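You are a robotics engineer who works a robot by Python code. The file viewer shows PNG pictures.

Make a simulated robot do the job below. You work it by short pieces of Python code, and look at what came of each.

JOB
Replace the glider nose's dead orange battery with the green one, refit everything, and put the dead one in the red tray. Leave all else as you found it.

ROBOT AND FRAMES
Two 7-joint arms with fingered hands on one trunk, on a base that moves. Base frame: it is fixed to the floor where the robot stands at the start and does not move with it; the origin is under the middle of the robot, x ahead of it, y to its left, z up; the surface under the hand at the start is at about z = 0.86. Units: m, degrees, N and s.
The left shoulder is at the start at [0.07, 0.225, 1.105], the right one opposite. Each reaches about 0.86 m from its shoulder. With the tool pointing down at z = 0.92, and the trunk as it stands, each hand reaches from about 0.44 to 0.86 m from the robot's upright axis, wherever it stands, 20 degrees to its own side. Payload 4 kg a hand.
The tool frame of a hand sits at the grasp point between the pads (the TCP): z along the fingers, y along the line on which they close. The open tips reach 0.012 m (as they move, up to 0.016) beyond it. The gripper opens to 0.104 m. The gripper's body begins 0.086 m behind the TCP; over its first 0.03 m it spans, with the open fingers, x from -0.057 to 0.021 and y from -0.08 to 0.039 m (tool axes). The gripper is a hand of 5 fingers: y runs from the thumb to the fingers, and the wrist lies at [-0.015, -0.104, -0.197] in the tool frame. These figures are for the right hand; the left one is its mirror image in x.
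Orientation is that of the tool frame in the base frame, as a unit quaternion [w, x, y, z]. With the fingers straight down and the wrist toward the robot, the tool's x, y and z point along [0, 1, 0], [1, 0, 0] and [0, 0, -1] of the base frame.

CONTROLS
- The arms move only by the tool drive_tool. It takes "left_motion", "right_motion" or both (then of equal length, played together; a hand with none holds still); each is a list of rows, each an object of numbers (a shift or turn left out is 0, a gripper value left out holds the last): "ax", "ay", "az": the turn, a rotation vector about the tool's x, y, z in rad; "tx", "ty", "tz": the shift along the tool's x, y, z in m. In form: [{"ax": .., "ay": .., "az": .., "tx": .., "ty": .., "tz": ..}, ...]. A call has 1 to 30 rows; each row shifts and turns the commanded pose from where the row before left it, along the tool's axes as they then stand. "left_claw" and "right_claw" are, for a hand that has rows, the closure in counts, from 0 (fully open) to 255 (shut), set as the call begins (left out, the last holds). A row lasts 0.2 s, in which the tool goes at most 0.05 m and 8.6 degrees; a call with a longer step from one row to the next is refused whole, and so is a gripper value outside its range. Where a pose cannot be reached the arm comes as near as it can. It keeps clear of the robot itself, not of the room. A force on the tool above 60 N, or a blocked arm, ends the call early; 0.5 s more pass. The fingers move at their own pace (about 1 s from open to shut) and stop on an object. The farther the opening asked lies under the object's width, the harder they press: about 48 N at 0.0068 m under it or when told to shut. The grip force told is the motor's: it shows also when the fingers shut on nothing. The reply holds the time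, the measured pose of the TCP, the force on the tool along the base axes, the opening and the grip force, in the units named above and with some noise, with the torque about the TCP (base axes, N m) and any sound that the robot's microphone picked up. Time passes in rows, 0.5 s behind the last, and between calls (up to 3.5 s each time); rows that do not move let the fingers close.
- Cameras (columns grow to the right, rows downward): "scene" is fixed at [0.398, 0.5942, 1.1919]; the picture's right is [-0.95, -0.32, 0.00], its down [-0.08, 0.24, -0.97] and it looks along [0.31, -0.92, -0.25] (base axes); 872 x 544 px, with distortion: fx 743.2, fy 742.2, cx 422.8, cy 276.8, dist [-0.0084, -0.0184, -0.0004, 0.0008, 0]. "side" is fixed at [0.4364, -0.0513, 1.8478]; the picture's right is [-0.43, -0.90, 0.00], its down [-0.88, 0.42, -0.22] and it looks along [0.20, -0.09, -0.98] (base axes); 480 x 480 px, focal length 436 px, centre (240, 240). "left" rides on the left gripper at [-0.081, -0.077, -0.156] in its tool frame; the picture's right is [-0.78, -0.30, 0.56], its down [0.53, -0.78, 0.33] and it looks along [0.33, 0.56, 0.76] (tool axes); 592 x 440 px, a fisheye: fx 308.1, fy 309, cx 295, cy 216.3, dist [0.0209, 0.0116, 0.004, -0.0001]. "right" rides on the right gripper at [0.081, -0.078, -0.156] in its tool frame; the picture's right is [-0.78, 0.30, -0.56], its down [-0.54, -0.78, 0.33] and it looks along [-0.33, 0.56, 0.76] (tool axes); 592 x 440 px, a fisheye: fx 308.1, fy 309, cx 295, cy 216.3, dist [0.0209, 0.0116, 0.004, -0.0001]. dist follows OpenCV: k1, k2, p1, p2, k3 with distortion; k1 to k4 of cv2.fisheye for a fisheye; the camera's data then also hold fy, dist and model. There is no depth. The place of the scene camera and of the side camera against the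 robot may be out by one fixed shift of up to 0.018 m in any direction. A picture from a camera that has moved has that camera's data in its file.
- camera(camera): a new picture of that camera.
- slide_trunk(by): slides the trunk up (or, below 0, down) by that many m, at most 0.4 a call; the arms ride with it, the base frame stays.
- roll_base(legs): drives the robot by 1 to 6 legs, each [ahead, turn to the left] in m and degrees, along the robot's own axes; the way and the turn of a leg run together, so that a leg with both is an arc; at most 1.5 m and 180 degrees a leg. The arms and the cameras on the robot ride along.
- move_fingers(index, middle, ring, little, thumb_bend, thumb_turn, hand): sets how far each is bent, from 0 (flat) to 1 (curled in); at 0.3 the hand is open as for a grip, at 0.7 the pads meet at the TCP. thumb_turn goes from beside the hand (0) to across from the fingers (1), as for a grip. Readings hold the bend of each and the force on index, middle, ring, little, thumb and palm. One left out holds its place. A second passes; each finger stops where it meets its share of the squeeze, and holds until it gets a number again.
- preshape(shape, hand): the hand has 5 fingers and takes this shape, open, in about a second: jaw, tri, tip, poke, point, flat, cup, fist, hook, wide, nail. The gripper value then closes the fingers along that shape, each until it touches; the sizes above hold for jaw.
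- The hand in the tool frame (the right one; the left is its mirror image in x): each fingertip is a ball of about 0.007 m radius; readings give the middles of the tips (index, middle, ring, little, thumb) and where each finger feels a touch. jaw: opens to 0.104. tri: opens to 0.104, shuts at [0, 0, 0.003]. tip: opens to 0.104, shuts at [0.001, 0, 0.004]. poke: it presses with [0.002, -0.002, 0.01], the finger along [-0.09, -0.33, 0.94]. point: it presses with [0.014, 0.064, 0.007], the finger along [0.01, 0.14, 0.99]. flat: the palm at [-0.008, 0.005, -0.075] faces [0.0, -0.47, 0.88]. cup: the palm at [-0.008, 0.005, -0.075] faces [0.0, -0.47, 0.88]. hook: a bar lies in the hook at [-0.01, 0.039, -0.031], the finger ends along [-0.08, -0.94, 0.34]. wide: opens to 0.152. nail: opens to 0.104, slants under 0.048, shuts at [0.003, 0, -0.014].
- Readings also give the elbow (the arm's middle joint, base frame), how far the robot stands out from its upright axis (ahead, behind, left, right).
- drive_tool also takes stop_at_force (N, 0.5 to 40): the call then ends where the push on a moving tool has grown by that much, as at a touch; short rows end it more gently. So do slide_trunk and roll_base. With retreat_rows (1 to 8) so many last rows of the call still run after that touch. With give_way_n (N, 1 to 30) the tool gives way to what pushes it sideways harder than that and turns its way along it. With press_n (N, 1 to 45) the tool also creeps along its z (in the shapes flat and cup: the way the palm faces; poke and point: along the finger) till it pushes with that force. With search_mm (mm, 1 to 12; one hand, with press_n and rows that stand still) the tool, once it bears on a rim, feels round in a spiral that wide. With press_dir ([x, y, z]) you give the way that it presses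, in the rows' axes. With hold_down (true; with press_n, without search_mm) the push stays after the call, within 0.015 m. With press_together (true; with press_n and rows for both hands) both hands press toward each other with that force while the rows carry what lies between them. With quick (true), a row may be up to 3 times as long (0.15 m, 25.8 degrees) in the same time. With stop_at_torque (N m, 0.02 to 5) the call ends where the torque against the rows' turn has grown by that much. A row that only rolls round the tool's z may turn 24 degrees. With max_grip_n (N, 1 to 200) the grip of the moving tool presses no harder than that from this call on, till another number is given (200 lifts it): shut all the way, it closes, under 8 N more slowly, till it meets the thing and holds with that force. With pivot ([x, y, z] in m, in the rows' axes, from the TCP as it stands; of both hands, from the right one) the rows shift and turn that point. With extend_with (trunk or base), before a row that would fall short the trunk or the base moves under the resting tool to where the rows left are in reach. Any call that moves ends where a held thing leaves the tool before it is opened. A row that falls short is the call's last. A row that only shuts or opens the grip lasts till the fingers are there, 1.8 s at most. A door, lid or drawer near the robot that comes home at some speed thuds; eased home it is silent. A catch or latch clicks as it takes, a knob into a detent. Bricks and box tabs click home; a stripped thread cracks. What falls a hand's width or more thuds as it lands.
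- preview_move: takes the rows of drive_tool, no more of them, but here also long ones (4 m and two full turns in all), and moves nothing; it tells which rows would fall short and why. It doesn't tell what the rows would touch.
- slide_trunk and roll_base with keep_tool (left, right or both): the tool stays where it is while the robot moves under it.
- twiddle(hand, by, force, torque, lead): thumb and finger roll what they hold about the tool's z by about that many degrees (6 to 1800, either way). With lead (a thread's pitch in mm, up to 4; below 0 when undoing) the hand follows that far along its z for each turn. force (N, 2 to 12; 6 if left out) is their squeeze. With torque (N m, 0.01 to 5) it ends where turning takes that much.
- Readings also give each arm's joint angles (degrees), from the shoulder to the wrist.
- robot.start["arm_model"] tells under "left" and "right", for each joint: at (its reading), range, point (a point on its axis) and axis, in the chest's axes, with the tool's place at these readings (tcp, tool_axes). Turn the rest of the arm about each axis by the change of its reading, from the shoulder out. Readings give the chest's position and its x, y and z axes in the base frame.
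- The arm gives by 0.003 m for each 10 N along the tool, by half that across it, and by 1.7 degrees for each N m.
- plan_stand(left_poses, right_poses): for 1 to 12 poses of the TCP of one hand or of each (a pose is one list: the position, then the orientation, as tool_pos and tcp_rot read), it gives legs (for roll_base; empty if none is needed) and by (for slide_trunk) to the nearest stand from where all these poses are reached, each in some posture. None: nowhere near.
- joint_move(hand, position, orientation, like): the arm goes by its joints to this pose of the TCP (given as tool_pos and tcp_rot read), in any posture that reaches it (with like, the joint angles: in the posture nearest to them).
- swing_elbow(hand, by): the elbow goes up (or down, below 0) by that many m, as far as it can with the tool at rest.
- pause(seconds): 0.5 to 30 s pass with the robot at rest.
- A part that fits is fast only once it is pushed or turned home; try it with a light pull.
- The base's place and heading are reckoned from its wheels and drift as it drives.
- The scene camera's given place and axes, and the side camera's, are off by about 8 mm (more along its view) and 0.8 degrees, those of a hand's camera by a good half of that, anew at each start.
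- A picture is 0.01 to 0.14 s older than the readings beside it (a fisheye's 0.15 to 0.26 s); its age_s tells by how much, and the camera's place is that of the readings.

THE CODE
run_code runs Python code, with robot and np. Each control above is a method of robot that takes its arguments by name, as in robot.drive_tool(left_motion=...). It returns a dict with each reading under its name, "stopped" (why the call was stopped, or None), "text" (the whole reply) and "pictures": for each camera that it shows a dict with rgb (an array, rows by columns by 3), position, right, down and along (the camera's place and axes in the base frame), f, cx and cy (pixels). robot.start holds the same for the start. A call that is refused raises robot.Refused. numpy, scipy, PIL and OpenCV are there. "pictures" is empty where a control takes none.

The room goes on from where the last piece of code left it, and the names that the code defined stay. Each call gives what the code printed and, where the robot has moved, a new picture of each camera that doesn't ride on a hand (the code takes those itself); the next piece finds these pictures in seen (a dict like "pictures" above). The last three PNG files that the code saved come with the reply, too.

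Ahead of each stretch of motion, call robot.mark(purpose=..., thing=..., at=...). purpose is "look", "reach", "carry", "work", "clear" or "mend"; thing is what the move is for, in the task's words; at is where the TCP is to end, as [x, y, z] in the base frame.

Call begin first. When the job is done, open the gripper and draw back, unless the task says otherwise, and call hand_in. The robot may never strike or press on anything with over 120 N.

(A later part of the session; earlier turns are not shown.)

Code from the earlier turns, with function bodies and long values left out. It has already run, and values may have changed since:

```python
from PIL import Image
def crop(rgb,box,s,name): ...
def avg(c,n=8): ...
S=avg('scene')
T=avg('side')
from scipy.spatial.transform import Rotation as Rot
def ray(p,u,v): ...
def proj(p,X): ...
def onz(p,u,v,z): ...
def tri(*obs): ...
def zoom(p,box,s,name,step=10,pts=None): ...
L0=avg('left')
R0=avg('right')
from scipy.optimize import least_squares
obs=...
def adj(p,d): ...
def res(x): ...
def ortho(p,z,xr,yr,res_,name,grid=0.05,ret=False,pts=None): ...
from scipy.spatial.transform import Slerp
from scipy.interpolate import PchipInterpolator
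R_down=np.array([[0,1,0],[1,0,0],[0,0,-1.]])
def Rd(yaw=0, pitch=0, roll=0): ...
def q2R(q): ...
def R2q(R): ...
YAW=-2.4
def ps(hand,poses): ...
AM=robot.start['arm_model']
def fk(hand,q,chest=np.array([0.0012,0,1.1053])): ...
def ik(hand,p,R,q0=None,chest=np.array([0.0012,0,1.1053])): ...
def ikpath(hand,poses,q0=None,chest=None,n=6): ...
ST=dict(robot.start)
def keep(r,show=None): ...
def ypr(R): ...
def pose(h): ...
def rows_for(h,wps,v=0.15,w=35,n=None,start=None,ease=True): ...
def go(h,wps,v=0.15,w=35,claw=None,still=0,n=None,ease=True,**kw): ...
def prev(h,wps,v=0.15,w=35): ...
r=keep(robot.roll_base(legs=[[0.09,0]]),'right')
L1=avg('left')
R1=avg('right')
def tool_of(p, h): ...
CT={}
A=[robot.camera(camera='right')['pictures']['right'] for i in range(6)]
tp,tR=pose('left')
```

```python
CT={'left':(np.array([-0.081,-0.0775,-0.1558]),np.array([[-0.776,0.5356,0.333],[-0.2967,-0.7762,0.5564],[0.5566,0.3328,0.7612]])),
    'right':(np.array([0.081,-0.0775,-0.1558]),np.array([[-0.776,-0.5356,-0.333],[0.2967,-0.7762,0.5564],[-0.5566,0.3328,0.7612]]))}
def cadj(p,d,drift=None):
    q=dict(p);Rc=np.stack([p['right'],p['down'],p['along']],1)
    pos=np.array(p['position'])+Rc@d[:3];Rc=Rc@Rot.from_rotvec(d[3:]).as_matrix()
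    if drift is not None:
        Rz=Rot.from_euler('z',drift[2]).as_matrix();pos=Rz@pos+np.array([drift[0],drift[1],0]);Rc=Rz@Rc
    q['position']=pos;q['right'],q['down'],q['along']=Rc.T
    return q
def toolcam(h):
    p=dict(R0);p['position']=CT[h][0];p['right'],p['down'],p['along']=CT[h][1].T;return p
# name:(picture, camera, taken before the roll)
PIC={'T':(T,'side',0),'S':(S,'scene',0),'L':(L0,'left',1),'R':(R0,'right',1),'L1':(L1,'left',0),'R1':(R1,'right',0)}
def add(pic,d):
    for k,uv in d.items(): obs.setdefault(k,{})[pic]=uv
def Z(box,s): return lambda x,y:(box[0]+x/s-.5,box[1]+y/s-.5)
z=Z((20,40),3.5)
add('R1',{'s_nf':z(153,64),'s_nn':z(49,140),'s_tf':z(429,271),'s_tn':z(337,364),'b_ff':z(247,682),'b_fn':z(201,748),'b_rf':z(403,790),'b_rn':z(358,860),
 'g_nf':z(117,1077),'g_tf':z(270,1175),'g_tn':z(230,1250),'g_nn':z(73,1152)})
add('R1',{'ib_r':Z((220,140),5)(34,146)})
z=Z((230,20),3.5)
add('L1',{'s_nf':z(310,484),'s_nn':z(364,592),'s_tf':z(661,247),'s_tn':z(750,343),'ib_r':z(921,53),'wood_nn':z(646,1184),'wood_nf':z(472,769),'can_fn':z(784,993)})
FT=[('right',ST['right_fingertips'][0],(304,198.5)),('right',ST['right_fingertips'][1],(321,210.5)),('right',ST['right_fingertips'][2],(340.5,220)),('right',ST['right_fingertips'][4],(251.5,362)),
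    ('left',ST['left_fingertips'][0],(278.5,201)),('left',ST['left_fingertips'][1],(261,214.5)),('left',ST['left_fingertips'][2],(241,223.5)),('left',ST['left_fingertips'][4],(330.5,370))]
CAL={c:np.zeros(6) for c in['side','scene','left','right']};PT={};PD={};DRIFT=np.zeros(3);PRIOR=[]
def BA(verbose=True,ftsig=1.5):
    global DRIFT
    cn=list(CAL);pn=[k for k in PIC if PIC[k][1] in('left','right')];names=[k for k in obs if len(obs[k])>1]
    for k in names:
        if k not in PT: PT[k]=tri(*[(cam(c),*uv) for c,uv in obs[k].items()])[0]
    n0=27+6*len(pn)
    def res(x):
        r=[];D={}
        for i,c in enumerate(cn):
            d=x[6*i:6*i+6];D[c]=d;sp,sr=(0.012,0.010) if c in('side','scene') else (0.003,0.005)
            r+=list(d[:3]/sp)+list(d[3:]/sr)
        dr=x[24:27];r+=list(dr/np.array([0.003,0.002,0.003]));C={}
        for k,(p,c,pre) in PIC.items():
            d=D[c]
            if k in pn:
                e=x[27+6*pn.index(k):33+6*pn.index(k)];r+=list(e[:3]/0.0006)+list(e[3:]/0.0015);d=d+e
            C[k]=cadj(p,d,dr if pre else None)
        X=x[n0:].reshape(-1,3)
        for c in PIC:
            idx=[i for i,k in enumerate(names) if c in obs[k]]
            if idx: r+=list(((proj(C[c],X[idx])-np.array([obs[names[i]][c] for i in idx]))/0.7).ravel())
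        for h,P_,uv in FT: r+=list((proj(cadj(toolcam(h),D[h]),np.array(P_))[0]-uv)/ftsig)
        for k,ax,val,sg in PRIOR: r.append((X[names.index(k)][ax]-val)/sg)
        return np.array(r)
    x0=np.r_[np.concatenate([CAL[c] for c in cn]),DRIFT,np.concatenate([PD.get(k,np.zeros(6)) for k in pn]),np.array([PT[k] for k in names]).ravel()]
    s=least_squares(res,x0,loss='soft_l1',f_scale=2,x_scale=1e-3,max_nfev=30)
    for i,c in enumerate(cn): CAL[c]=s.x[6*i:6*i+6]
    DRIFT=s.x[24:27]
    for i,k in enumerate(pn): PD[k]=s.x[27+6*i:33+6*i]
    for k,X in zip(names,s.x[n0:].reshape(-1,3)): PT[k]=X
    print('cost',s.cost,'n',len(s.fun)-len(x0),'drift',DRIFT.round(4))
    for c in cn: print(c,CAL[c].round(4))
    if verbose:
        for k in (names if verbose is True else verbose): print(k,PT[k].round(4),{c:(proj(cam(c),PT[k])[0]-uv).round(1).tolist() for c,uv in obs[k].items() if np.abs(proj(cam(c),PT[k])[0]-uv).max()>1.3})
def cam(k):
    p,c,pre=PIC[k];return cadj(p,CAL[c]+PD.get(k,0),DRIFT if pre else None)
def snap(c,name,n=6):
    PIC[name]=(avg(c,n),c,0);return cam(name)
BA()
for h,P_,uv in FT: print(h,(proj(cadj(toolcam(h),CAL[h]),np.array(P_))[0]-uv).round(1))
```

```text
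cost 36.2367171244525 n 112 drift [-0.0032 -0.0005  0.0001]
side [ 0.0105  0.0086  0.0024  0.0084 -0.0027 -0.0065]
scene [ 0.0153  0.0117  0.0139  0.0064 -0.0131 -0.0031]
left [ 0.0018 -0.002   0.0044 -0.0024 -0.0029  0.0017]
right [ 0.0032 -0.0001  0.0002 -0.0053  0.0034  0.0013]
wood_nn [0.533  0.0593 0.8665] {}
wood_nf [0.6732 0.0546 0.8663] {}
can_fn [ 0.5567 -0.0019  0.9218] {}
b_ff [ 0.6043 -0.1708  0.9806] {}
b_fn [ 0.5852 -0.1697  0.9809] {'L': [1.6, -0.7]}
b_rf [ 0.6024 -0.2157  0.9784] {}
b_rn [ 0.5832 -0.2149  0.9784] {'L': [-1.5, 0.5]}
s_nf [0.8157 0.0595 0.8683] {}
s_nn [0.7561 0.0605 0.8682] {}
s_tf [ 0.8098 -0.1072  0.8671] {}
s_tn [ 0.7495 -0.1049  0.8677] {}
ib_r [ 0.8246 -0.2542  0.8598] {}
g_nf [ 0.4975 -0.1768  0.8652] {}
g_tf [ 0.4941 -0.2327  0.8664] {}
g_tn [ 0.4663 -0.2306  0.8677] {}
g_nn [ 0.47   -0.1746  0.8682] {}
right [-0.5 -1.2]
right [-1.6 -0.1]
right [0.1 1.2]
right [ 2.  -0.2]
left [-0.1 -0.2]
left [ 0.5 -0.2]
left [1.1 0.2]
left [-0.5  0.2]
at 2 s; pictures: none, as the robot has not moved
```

```python
def ypr(R):
    e=Rot.from_matrix(R@R_down.T).as_euler('ZYX',degrees=True);return [round(float(e[0]),1),round(-float(e[1]),1),round(float(e[2]),1)]
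robot.mark(purpose='reach',thing='canopy',at=[0.594,-0.191,0.981])
keep(robot.preshape(shape='tri',hand='right'),'right')
go('right',[((0.598,-0.205,1.045),Rd(YAW)),((0.594,-0.191,1.012),Rd(YAW))],claw=150,v=0.14)
print(ST['right_fingertips'])
R2=snap('right','R2')
tp,tR=pose('right')
zoom(R2,(150,150,400,400),4,'a.png',10,pts=list(proj(R2,tp+np.array(ST['right_fingertips'])@tR.T))+list(proj(R2,[PT[k] for k in['b_ff','b_fn','b_rf','b_rn']])))
Image.fromarray(R2['rgb']).resize((1184,880),Image.BICUBIC).save('b.png')
```

```text
t=2.6 right pos [0.623, -0.2979, 1.086] ypr [0.0, 0.1, -0.1] F [-0.5, 0.5, 0.2] Tq [0.0, -0.01, 0.0] w 0.1023 g 0.2 ff [0.0, 0.0, 0.0, 0.0, 0.0, 0.0]
t=4.5 right pos [0.5932, -0.1896, 1.0117] ypr [-2.3, -0.1, 0.2] F [0.8, 0.7, -0.2] Tq [0.01, 0.0, 0.02] w 0.0409 g 0.0 ff [0.0, 0.1, 0.0, 0.0, 0.1, 0.1]
   > right joints allow a turn about the tool's z of: [310.0, -40.0]
[[0.0094, 0.0275, 0.0041], [-0.0084, 0.0281, 0.0041], [-0.0253, -0.0078, -0.0552], [-0.0357, -0.0076, -0.0619], [-0.0003, -0.0289, 0.0034]]
at 4 s; pictures: scene, side, a.png, b.png
```

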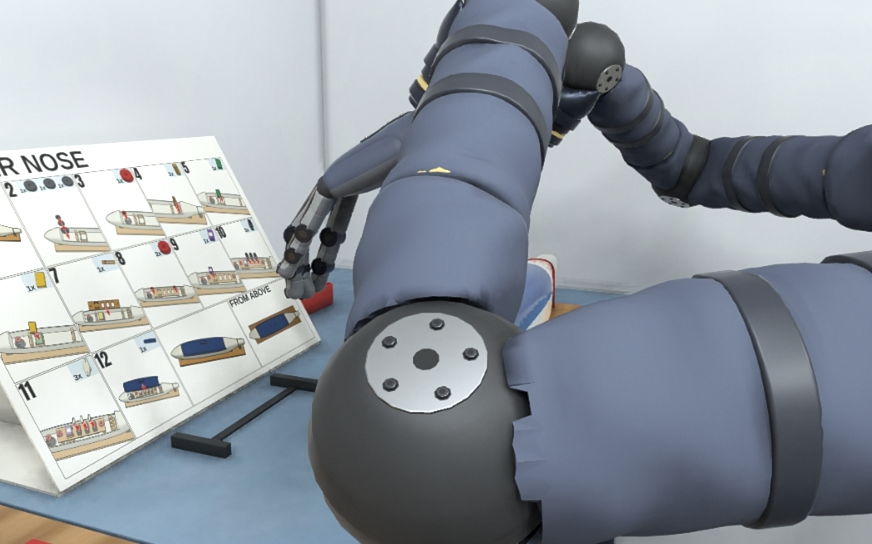

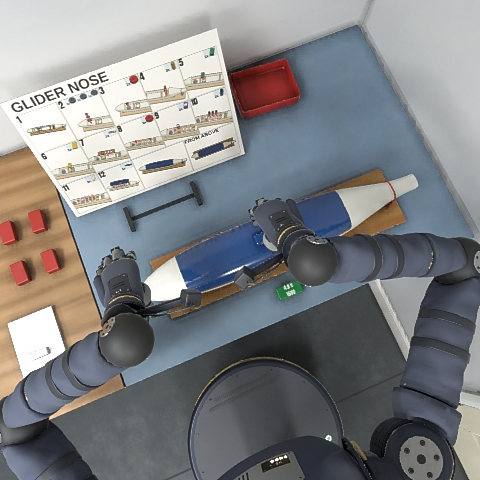

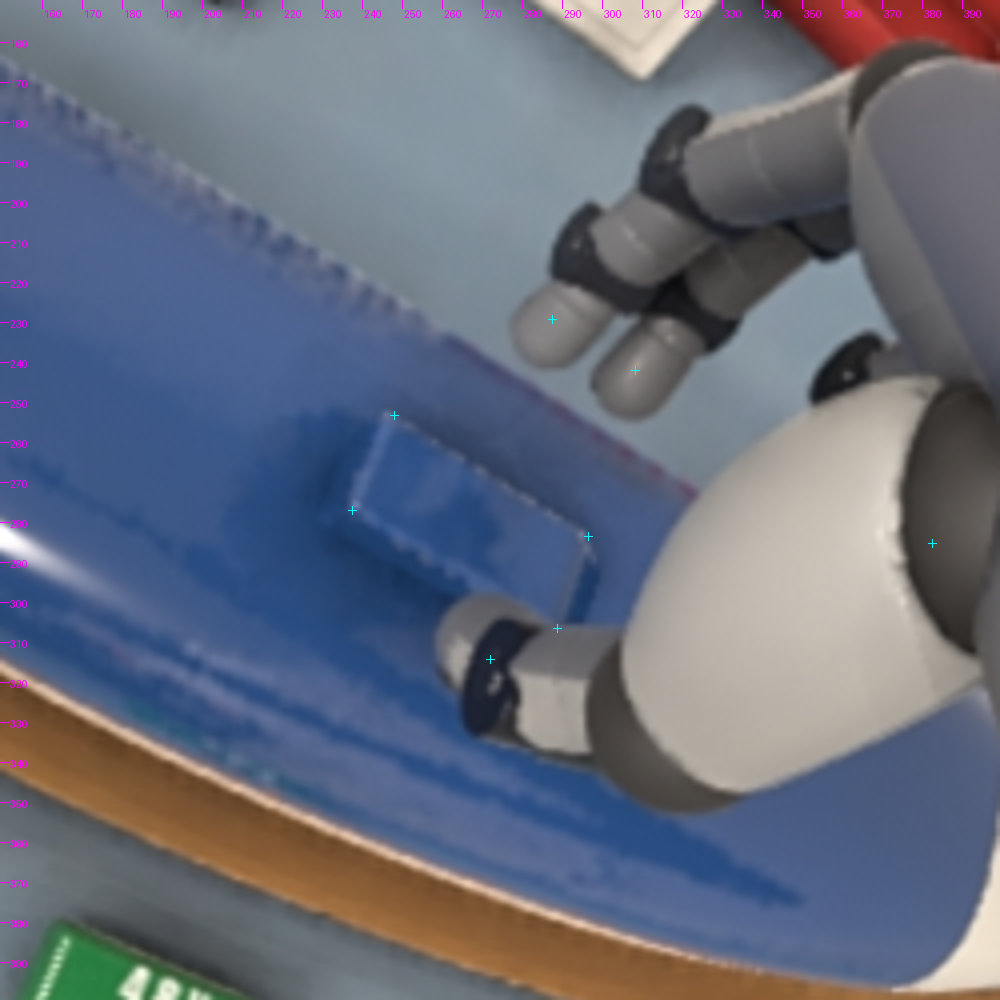

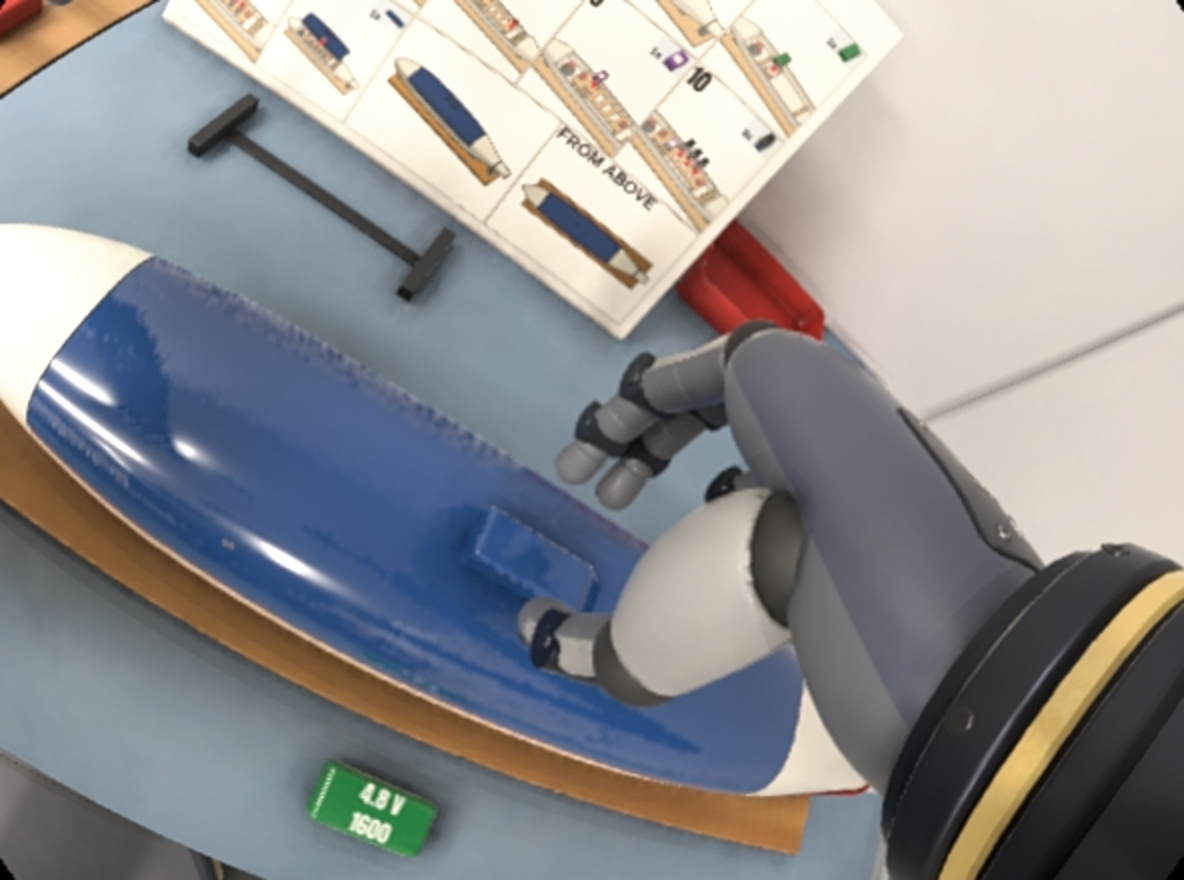

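```python
z=Z((150,150),4)
add('R2',{'b_ff':z(389,412),'b_fn':z(353,508),'b_rf':z(588,538)})
z=Z((0,0),2)
add('R2',{'ib_r':z(622,340)})
go('right',[((0.5937,-0.191,0.9795),Rd(YAW))],v=0.06)
go('right',[(pose('right')[0],None)],n=1,claw=255,max_grip_n=25)
print(ST['right_fingertips'])
CAN_GRIP=pose('right')
R3=snap('right','R3');L3=snap('left','L3')
robot.mark(purpose='carry',thing='canopy',at=[0.74,-0.36,0.915])
p,R=pose('right')
go('right',[(p+[0,0,0.012],None)],v=0.02,still=2,stop_at_force=25)
R4=snap('right','R4')
Image.fromarray(R3['rgb']).resize((1184,880),Image.BICUBIC).save('a.png')
Image.fromarray(R4['rgb']).resize((1184,880),Image.BICUBIC).save('b.png')
```

```text
t=5.6 right pos [0.595, -0.1911, 0.9811] ypr [-2.3, 0.0, -0.2] F [0.7, 0.1, 0.7] Tq [0.0, 0.01, 0.01] w 0.0419 g 0.0 ff [0.1, 0.1, 0.0, 0.0, 0.1, 0.0]
   > right joints allow a turn about the tool's z of: [310.0, -40.0]
t=6.9 right pos [0.5949, -0.1924, 0.9835] ypr [-2.4, 0.5, -0.2] F [3.3, -0.9, 5.4] Tq [0.01, -0.14, -0.03] w 0.0146 g 0.0 ff [5.9, 0.4, 0.0, 0.0, 0.4, 0.1]
   > right joints allow a turn about the tool's z of: [310.0, -40.0]
[[0.0093, 0.0139, 0.0048], [-0.0092, 0.0152, 0.0037], [-0.0253, -0.0078, -0.0552], [-0.0357, -0.0076, -0.0619], [-0.0003, -0.0187, 0.0029]]
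t=8.8 right pos [0.5942, -0.1919, 0.9922] ypr [-2.4, 0.0, -0.2] F [-1.2, 0.0, -0.2] Tq [-0.05, 0.03, -0.09] w 0.0113 g 24.6 ff [16.6, 9.3, 0.0, 0.1, 26.8, 0.0]
   > right joints allow a turn about the tool's z of: [310.0, -40.0]
   > heard: pop
at 9 s; pictures: scene, side, a.png, b.png
```

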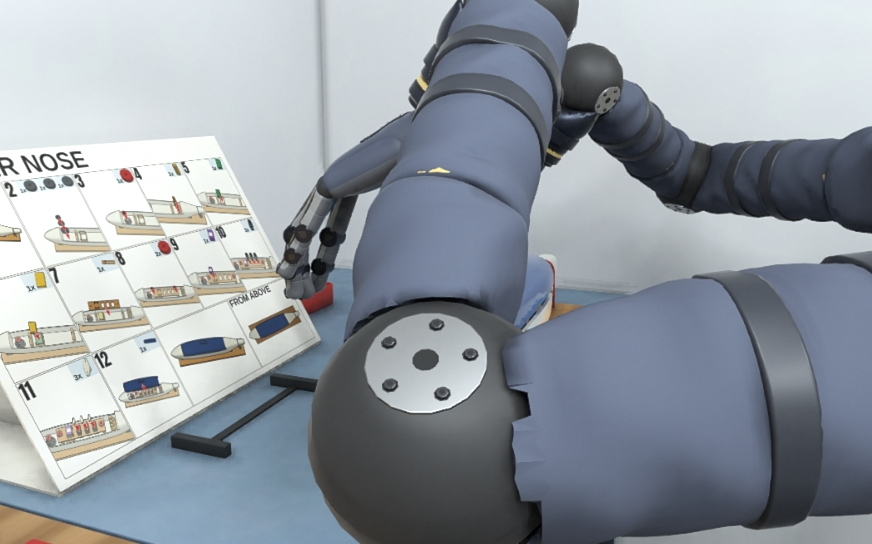

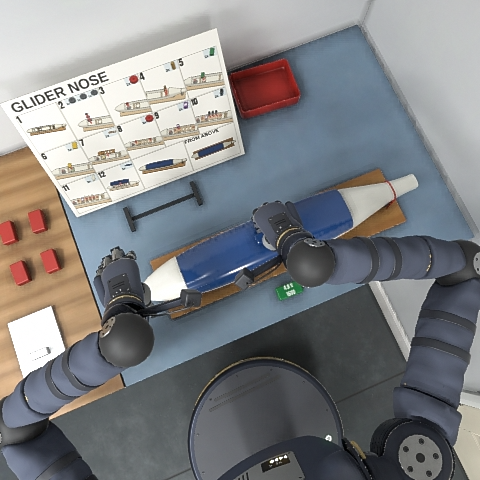

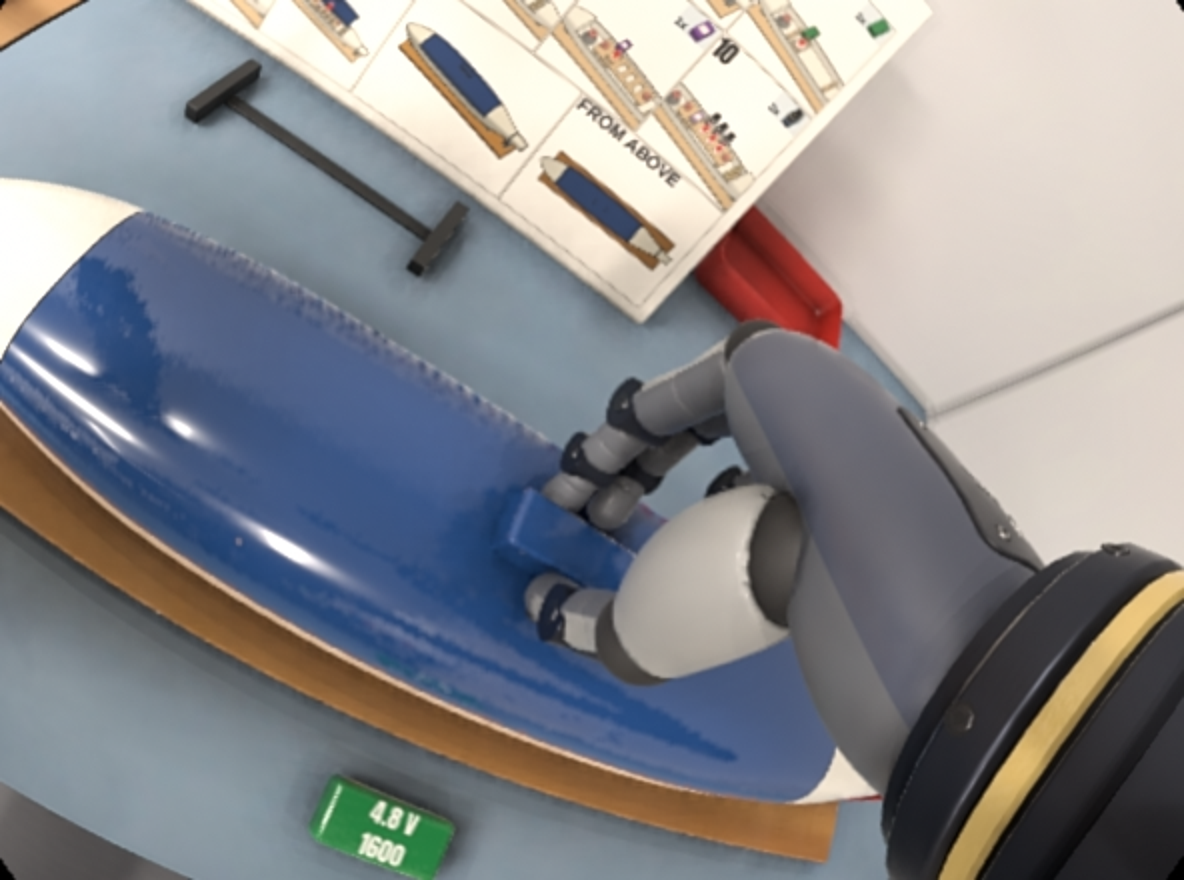

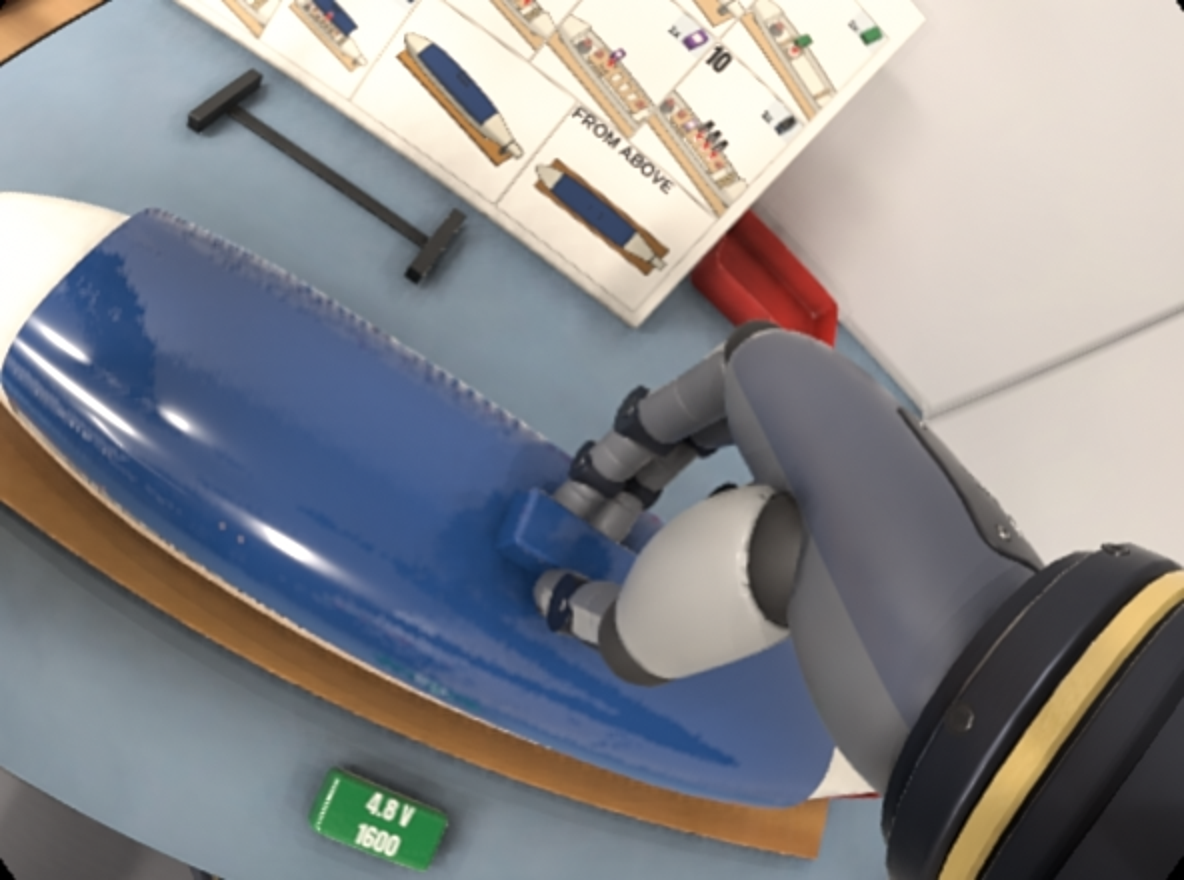

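```python
CMD={h:pose(h) for h in('left','right')}
def integrate(p,R,rows):
    for r_ in rows:
        p=p+R@np.array([r_.get('tx',0),r_.get('ty',0),r_.get('tz',0)]);R=R@Rot.from_rotvec([r_.get('ax',0),r_.get('ay',0),r_.get('az',0)]).as_matrix()
    return p,R
def blend(h,g):
    p,R=CMD[h];pm,Rm=pose(h)
    CMD[h]=(p+g*(pm-p),R@Rot.from_rotvec(g*Rot.from_matrix(R.T@Rm).as_rotvec()).as_matrix())
def sync(h):
    pm,Rm=pose(h);F=Rm.T@np.array(ST[h+'_contact_force'])
    if np.linalg.norm(F)<2: F=F*0
    CMD[h]=(pm-Rm@(F*np.array([0.00015,0.00015,0.0003])),Rm)
def drive(mot,claws={},**kw):
    for h,c in claws.items():
        if c is not None: kw[h+'_claw']=int(c)
    r=robot.drive_tool(**{h+'_motion':rows for h,rows in mot.items()},**kw)
    for i,h in enumerate(mot):
        keep(r,h)
        if r['stopped'] or 'press_n' in kw or 'give_way_n' in kw: sync(h)
        else:
            CMD[h]=integrate(*CMD[h],mot[h])
            if np.linalg.norm(r[h+'_contact_force'])<2.5:
                e=np.linalg.norm(pose(h)[0]-CMD[h][0])
                if e>0.004: print('   off by',round(e,4))
                blend(h,0.35 if e<0.004 else 1)
    return r
ZR={'tx':0.0}
def go(h,wps,v=0.15,w=35,claw=None,still=0,n=None,ease=True,**kw):
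    rows=(rows_for(h,wps,v,w,n,start=CMD[h],ease=ease) if wps else [])+[ZR]*still
    while True:
        r=drive({h:rows[:30]},{h:claw},**kw);rows=rows[30:]
        if r['stopped'] or not rows: return r
def prev(h,wps,v=0.15,w=35):
    print(robot.preview_move(**{h+'_motion':rows_for(h,wps,v,w,start=CMD[h])[:30]})['text'])
def show(p,name,s=2): Image.fromarray(p['rgb']).resize((int(p['rgb'].shape[1]*s),int(p['rgb'].shape[0]*s)),Image.BICUBIC).save(name)
p,R=CMD['right'];R=Rd(YAW)
wp=[((0.594,-0.192,1.045),R),((0.66,-0.25,1.055),R),((0.742,-0.355,1.03),R),((0.745,-0.36,0.935),R)]
prev('right',wp)
go('right',wp,v=0.12)
R5=snap('right','R5');show(R5,'a.png')
L5=snap('left','L5');show(L5,'b.png')
```

```text
every row is in reach
right fingertips at the last pose, as now bent (base frame): [[0.756, -0.348, 0.931], [0.758, -0.369, 0.932], [0.739, -0.385, 1.0], [0.738, -0.397, 1.006], [0.728, -0.359, 0.932]]
t=12.8 right pos [0.746, -0.3587, 0.9345] ypr [-2.3, -0.1, -0.2] F [-0.5, -0.9, -0.7] Tq [0.0, 0.0, 0.01] w 0.0108 g 25.0 ff [13.8, 9.8, 0.1, 0.0, 23.6, 0.1]
   > right joints allow a turn about the tool's z of: [120.0, -10.0]
at 13 s; pictures: scene, side, a.png, b.png
```

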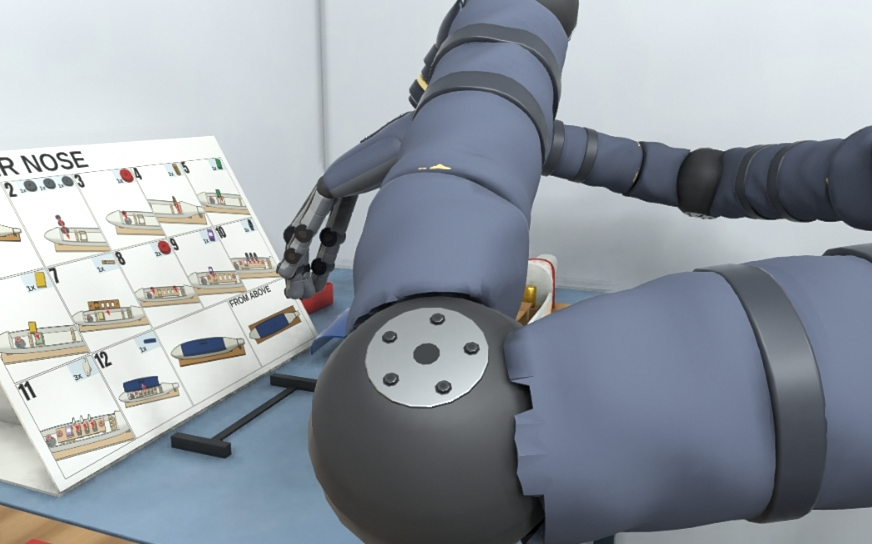

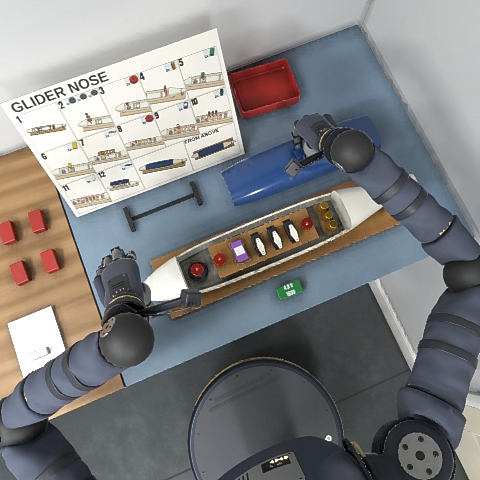

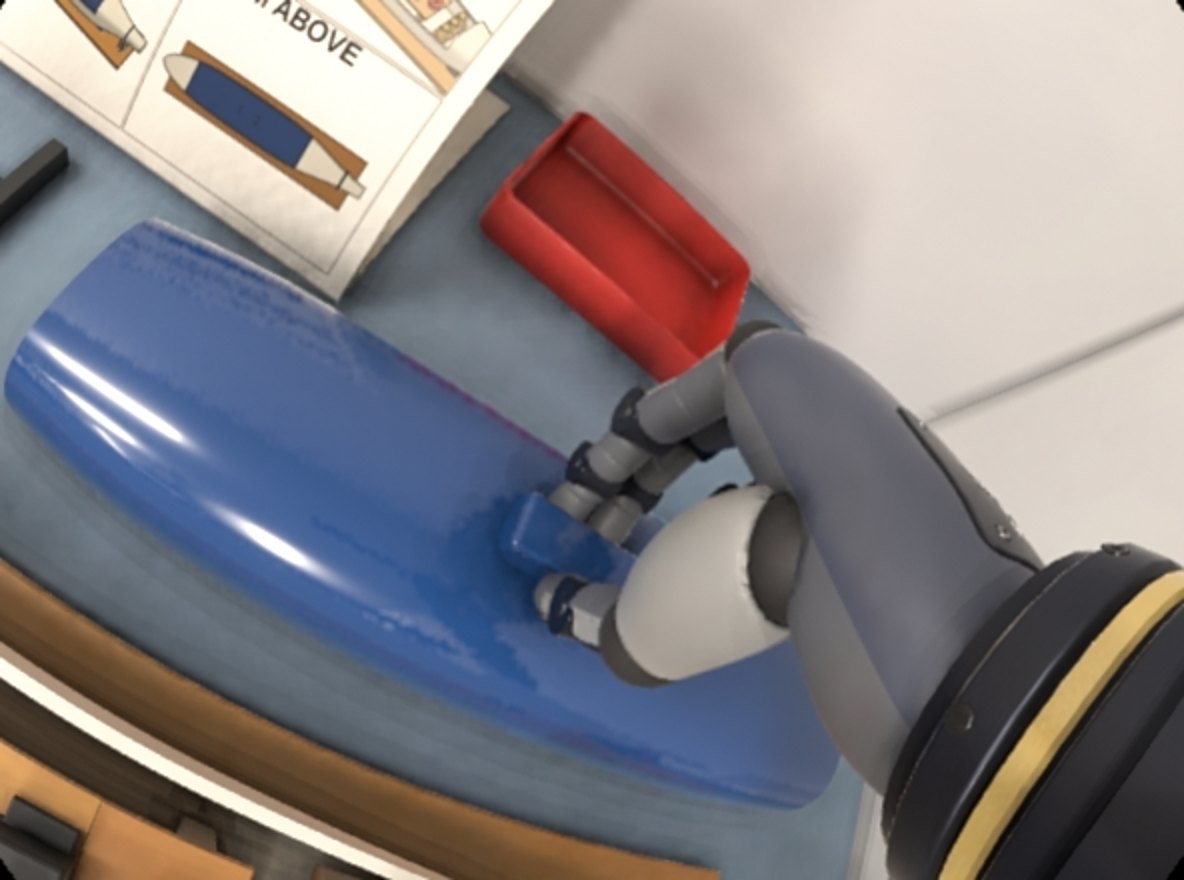

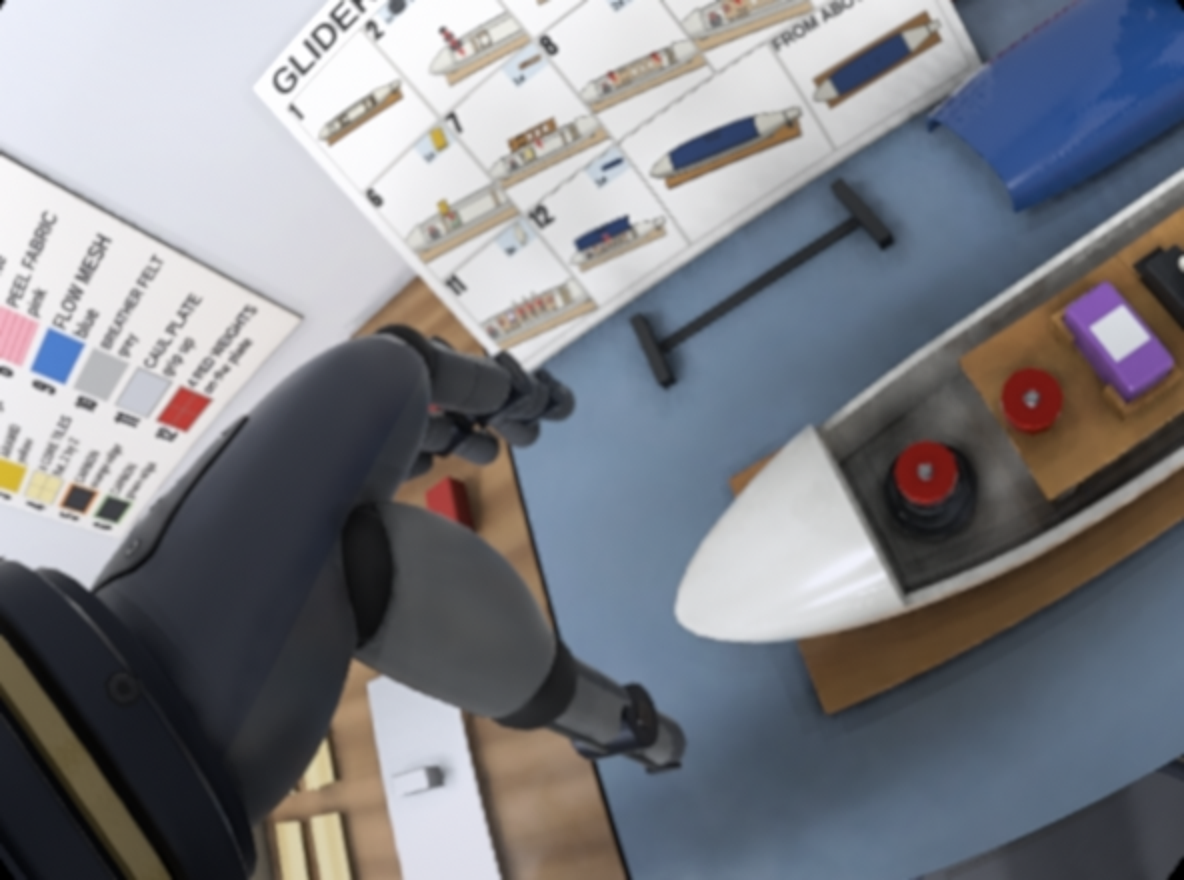

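```python
T5=snap('side','T5',10)
zoom(T5,(170,185,360,300),7,'a.png',10)
zoom(L5,(400,80,592,310),5,'b.png',10)
p,R=CMD['right']
go('right',[(p+[0,0,-0.028],None)],v=0.02,ease=False,stop_at_force=3)
R6=snap('right','R6');show(R6,'c.png')
```

```text
STOPPED: stopped in row 7 (right hand): the force on the tool changed by as much as was asked; the commanded pose now lies on the row's line, as far along as the tool got
t=14.7 right pos [0.7457, -0.3599, 0.9177] ypr [-2.3, 0.1, -0.1] F [0.2, -0.3, 0.3] Tq [0.03, -0.08, -0.01] w 0.0108 g 25.3 ff [14.6, 9.9, 0.0, 0.0, 24.2, 0.1]
   > right joints allow a turn about the tool's z of: [120.0, -10.0]
   > stopped in row 7 (right hand): the force on the tool changed by as much as was asked; the commanded pose now lies on the row's line, as far along as the tool got
at 15 s; pictures: scene, side, a.png, b.png, c.png
```

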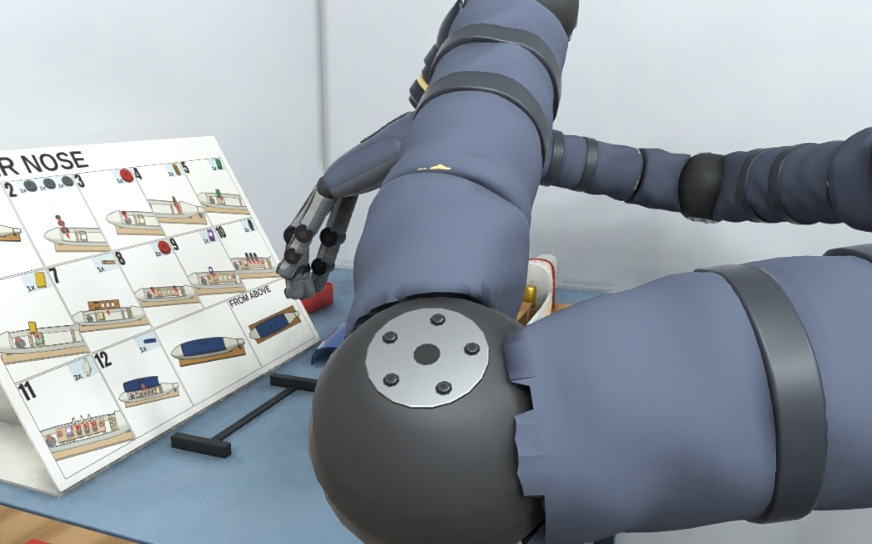

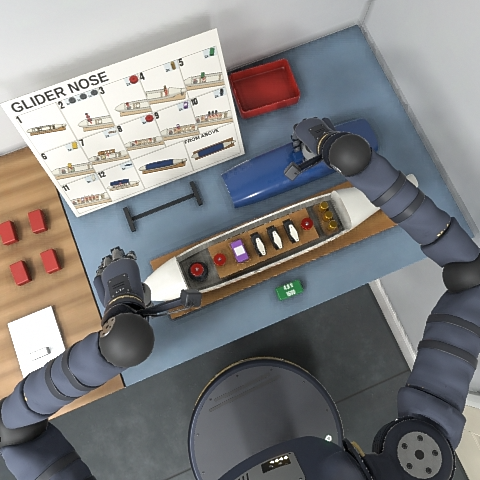

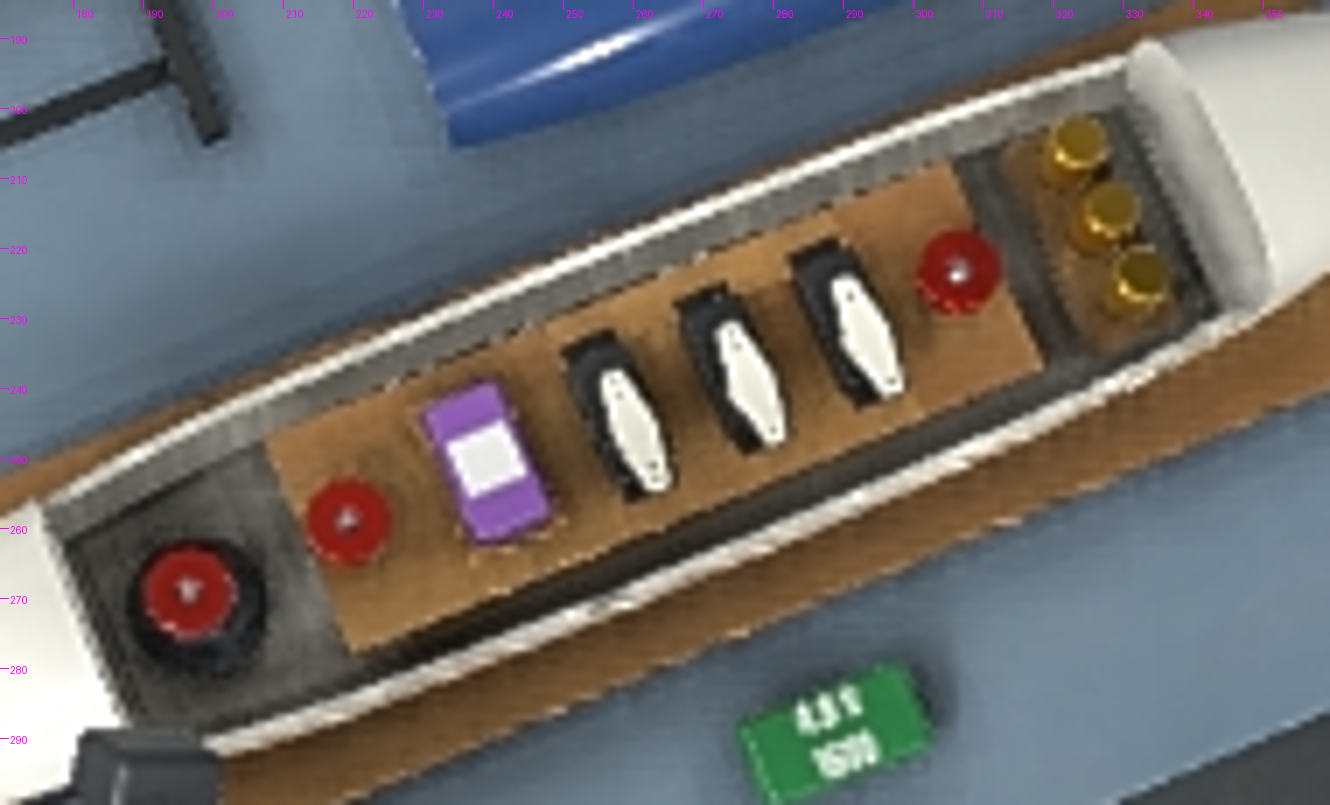

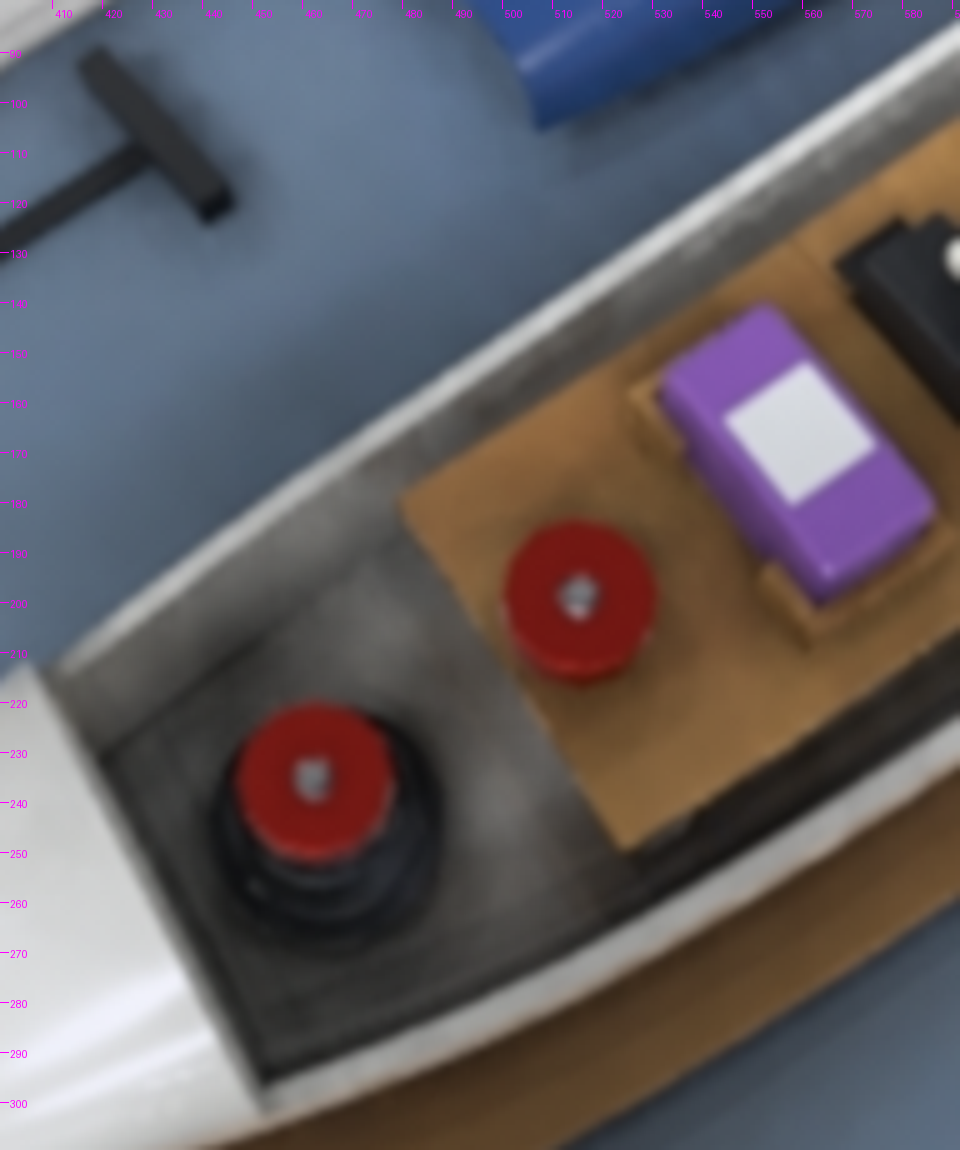

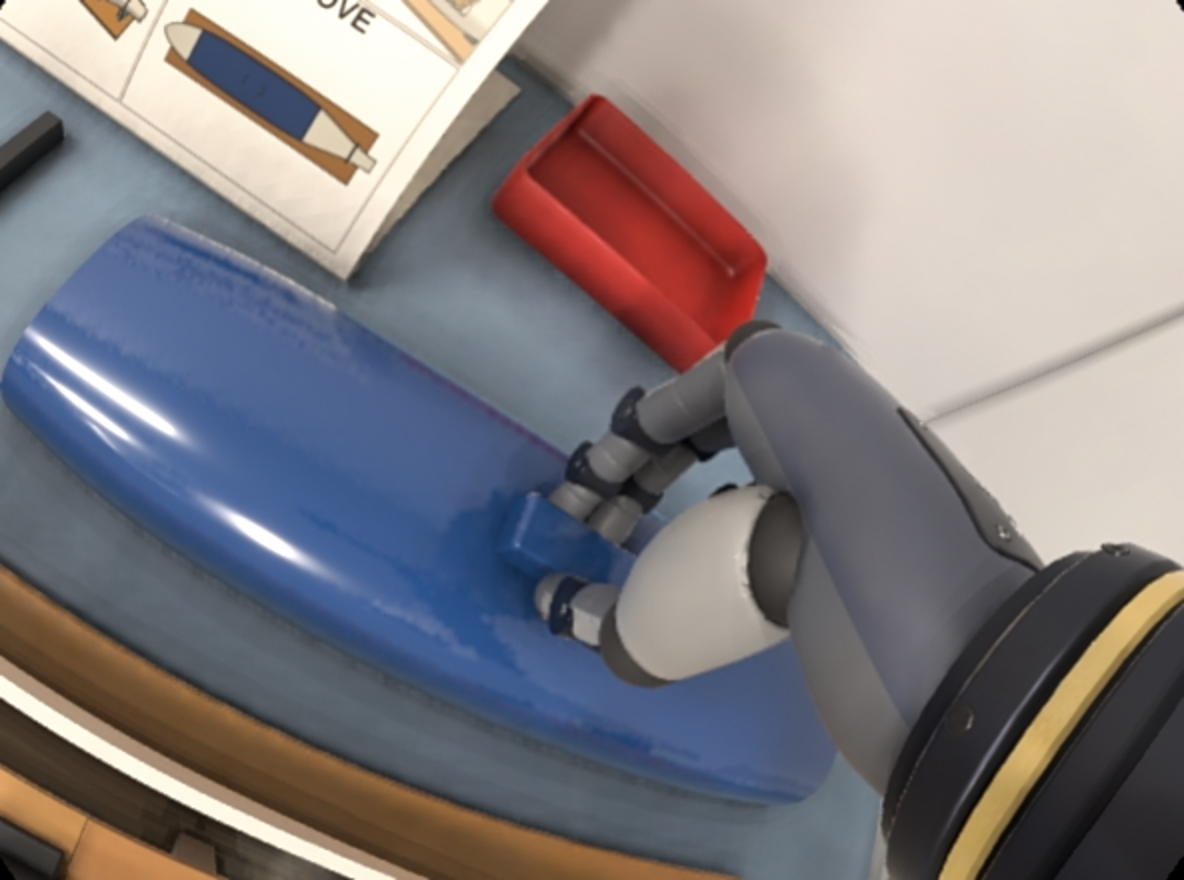

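```python
CAN_DOWN=CMD['right']
z=Z((170,185),7)
add('T5',{'nutR':z(958,269),'nutF':z(347,518),'nutB':z(188,590),'t_ff':z(264,440),'t_fn':z(355,654),'t_rf':z(950,163),'t_rn':z(1046,369)})
z=Z((400,80),5)
add('L5',{'nutF':z(579,595),'nutB':z(314,778),'t_ff':z(398,497),'t_fn':z(624,853),'lab1':z(725,420),'lab2':z(807,361),'lab3':z(876,443),'lab4':z(793,506)})
for k in['nutF','nutB','t_ff','t_fn']: print(k,tri(*[(cam(c),*uv) for c,uv in obs[k].items()]))
print(onz(T5,*obs['nutR']['T5'],0.925),onz(T5,*obs['nutF']['T5'],0.925))
robot.mark(purpose='clear',thing='canopy',at=[0.74,-0.355,0.96])
go('right',[],still=1,claw=160)
p,R=CMD['right']
robot.mark(purpose='reach',thing='rear tray nut',at=[0.59,-0.285,0.93])
go('right',[(p+[0,0,0.04],None),((0.70,-0.335,1.015),Rd(YAW)),((0.655,-0.31,1.02),Rd(YAW))],v=0.13)
R7=snap('right','R7');show(R7,'a.png')
```

```text
nutF (array([ 0.5992, -0.0885,  0.9311]), [0.0002, 0.0002])
nutB (array([ 0.6015, -0.0356,  0.9209]), [0.0, 0.0])
t_ff (array([ 0.6338, -0.0755,  0.9248]), [0.0002, 0.0002])
t_fn (array([ 0.5628, -0.0738,  0.9156]), [0.0001, 0.0001])
[ 0.59191881 -0.29385593  0.925     ] [ 0.60055527 -0.08867813  0.925     ]
t=16.2 right pos [0.7458, -0.3598, 0.9172] ypr [-2.3, 0.1, -0.2] F [-0.2, -0.6, -0.1] Tq [0.0, 0.05, 0.02] w 0.0395 g 0.0 ff [0.0, 0.0, 0.0, 0.1, 0.0, 0.1]
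   > right joints allow a turn about the tool's z of: [120.0, -10.0]
t=18.2 right pos [0.6547, -0.3102, 1.0203] ypr [-2.4, 0.2, 0.2] F [0.2, 0.6, -0.9] Tq [0.04, 0.0, 0.01] w 0.0395 g 0.0 ff [0.1, 0.0, 0.0, 0.1, 0.0, 0.0]
   > right joints allow a turn about the tool's z of: [150.0, -20.0]
at 18 s; pictures: scene, side, a.png
```

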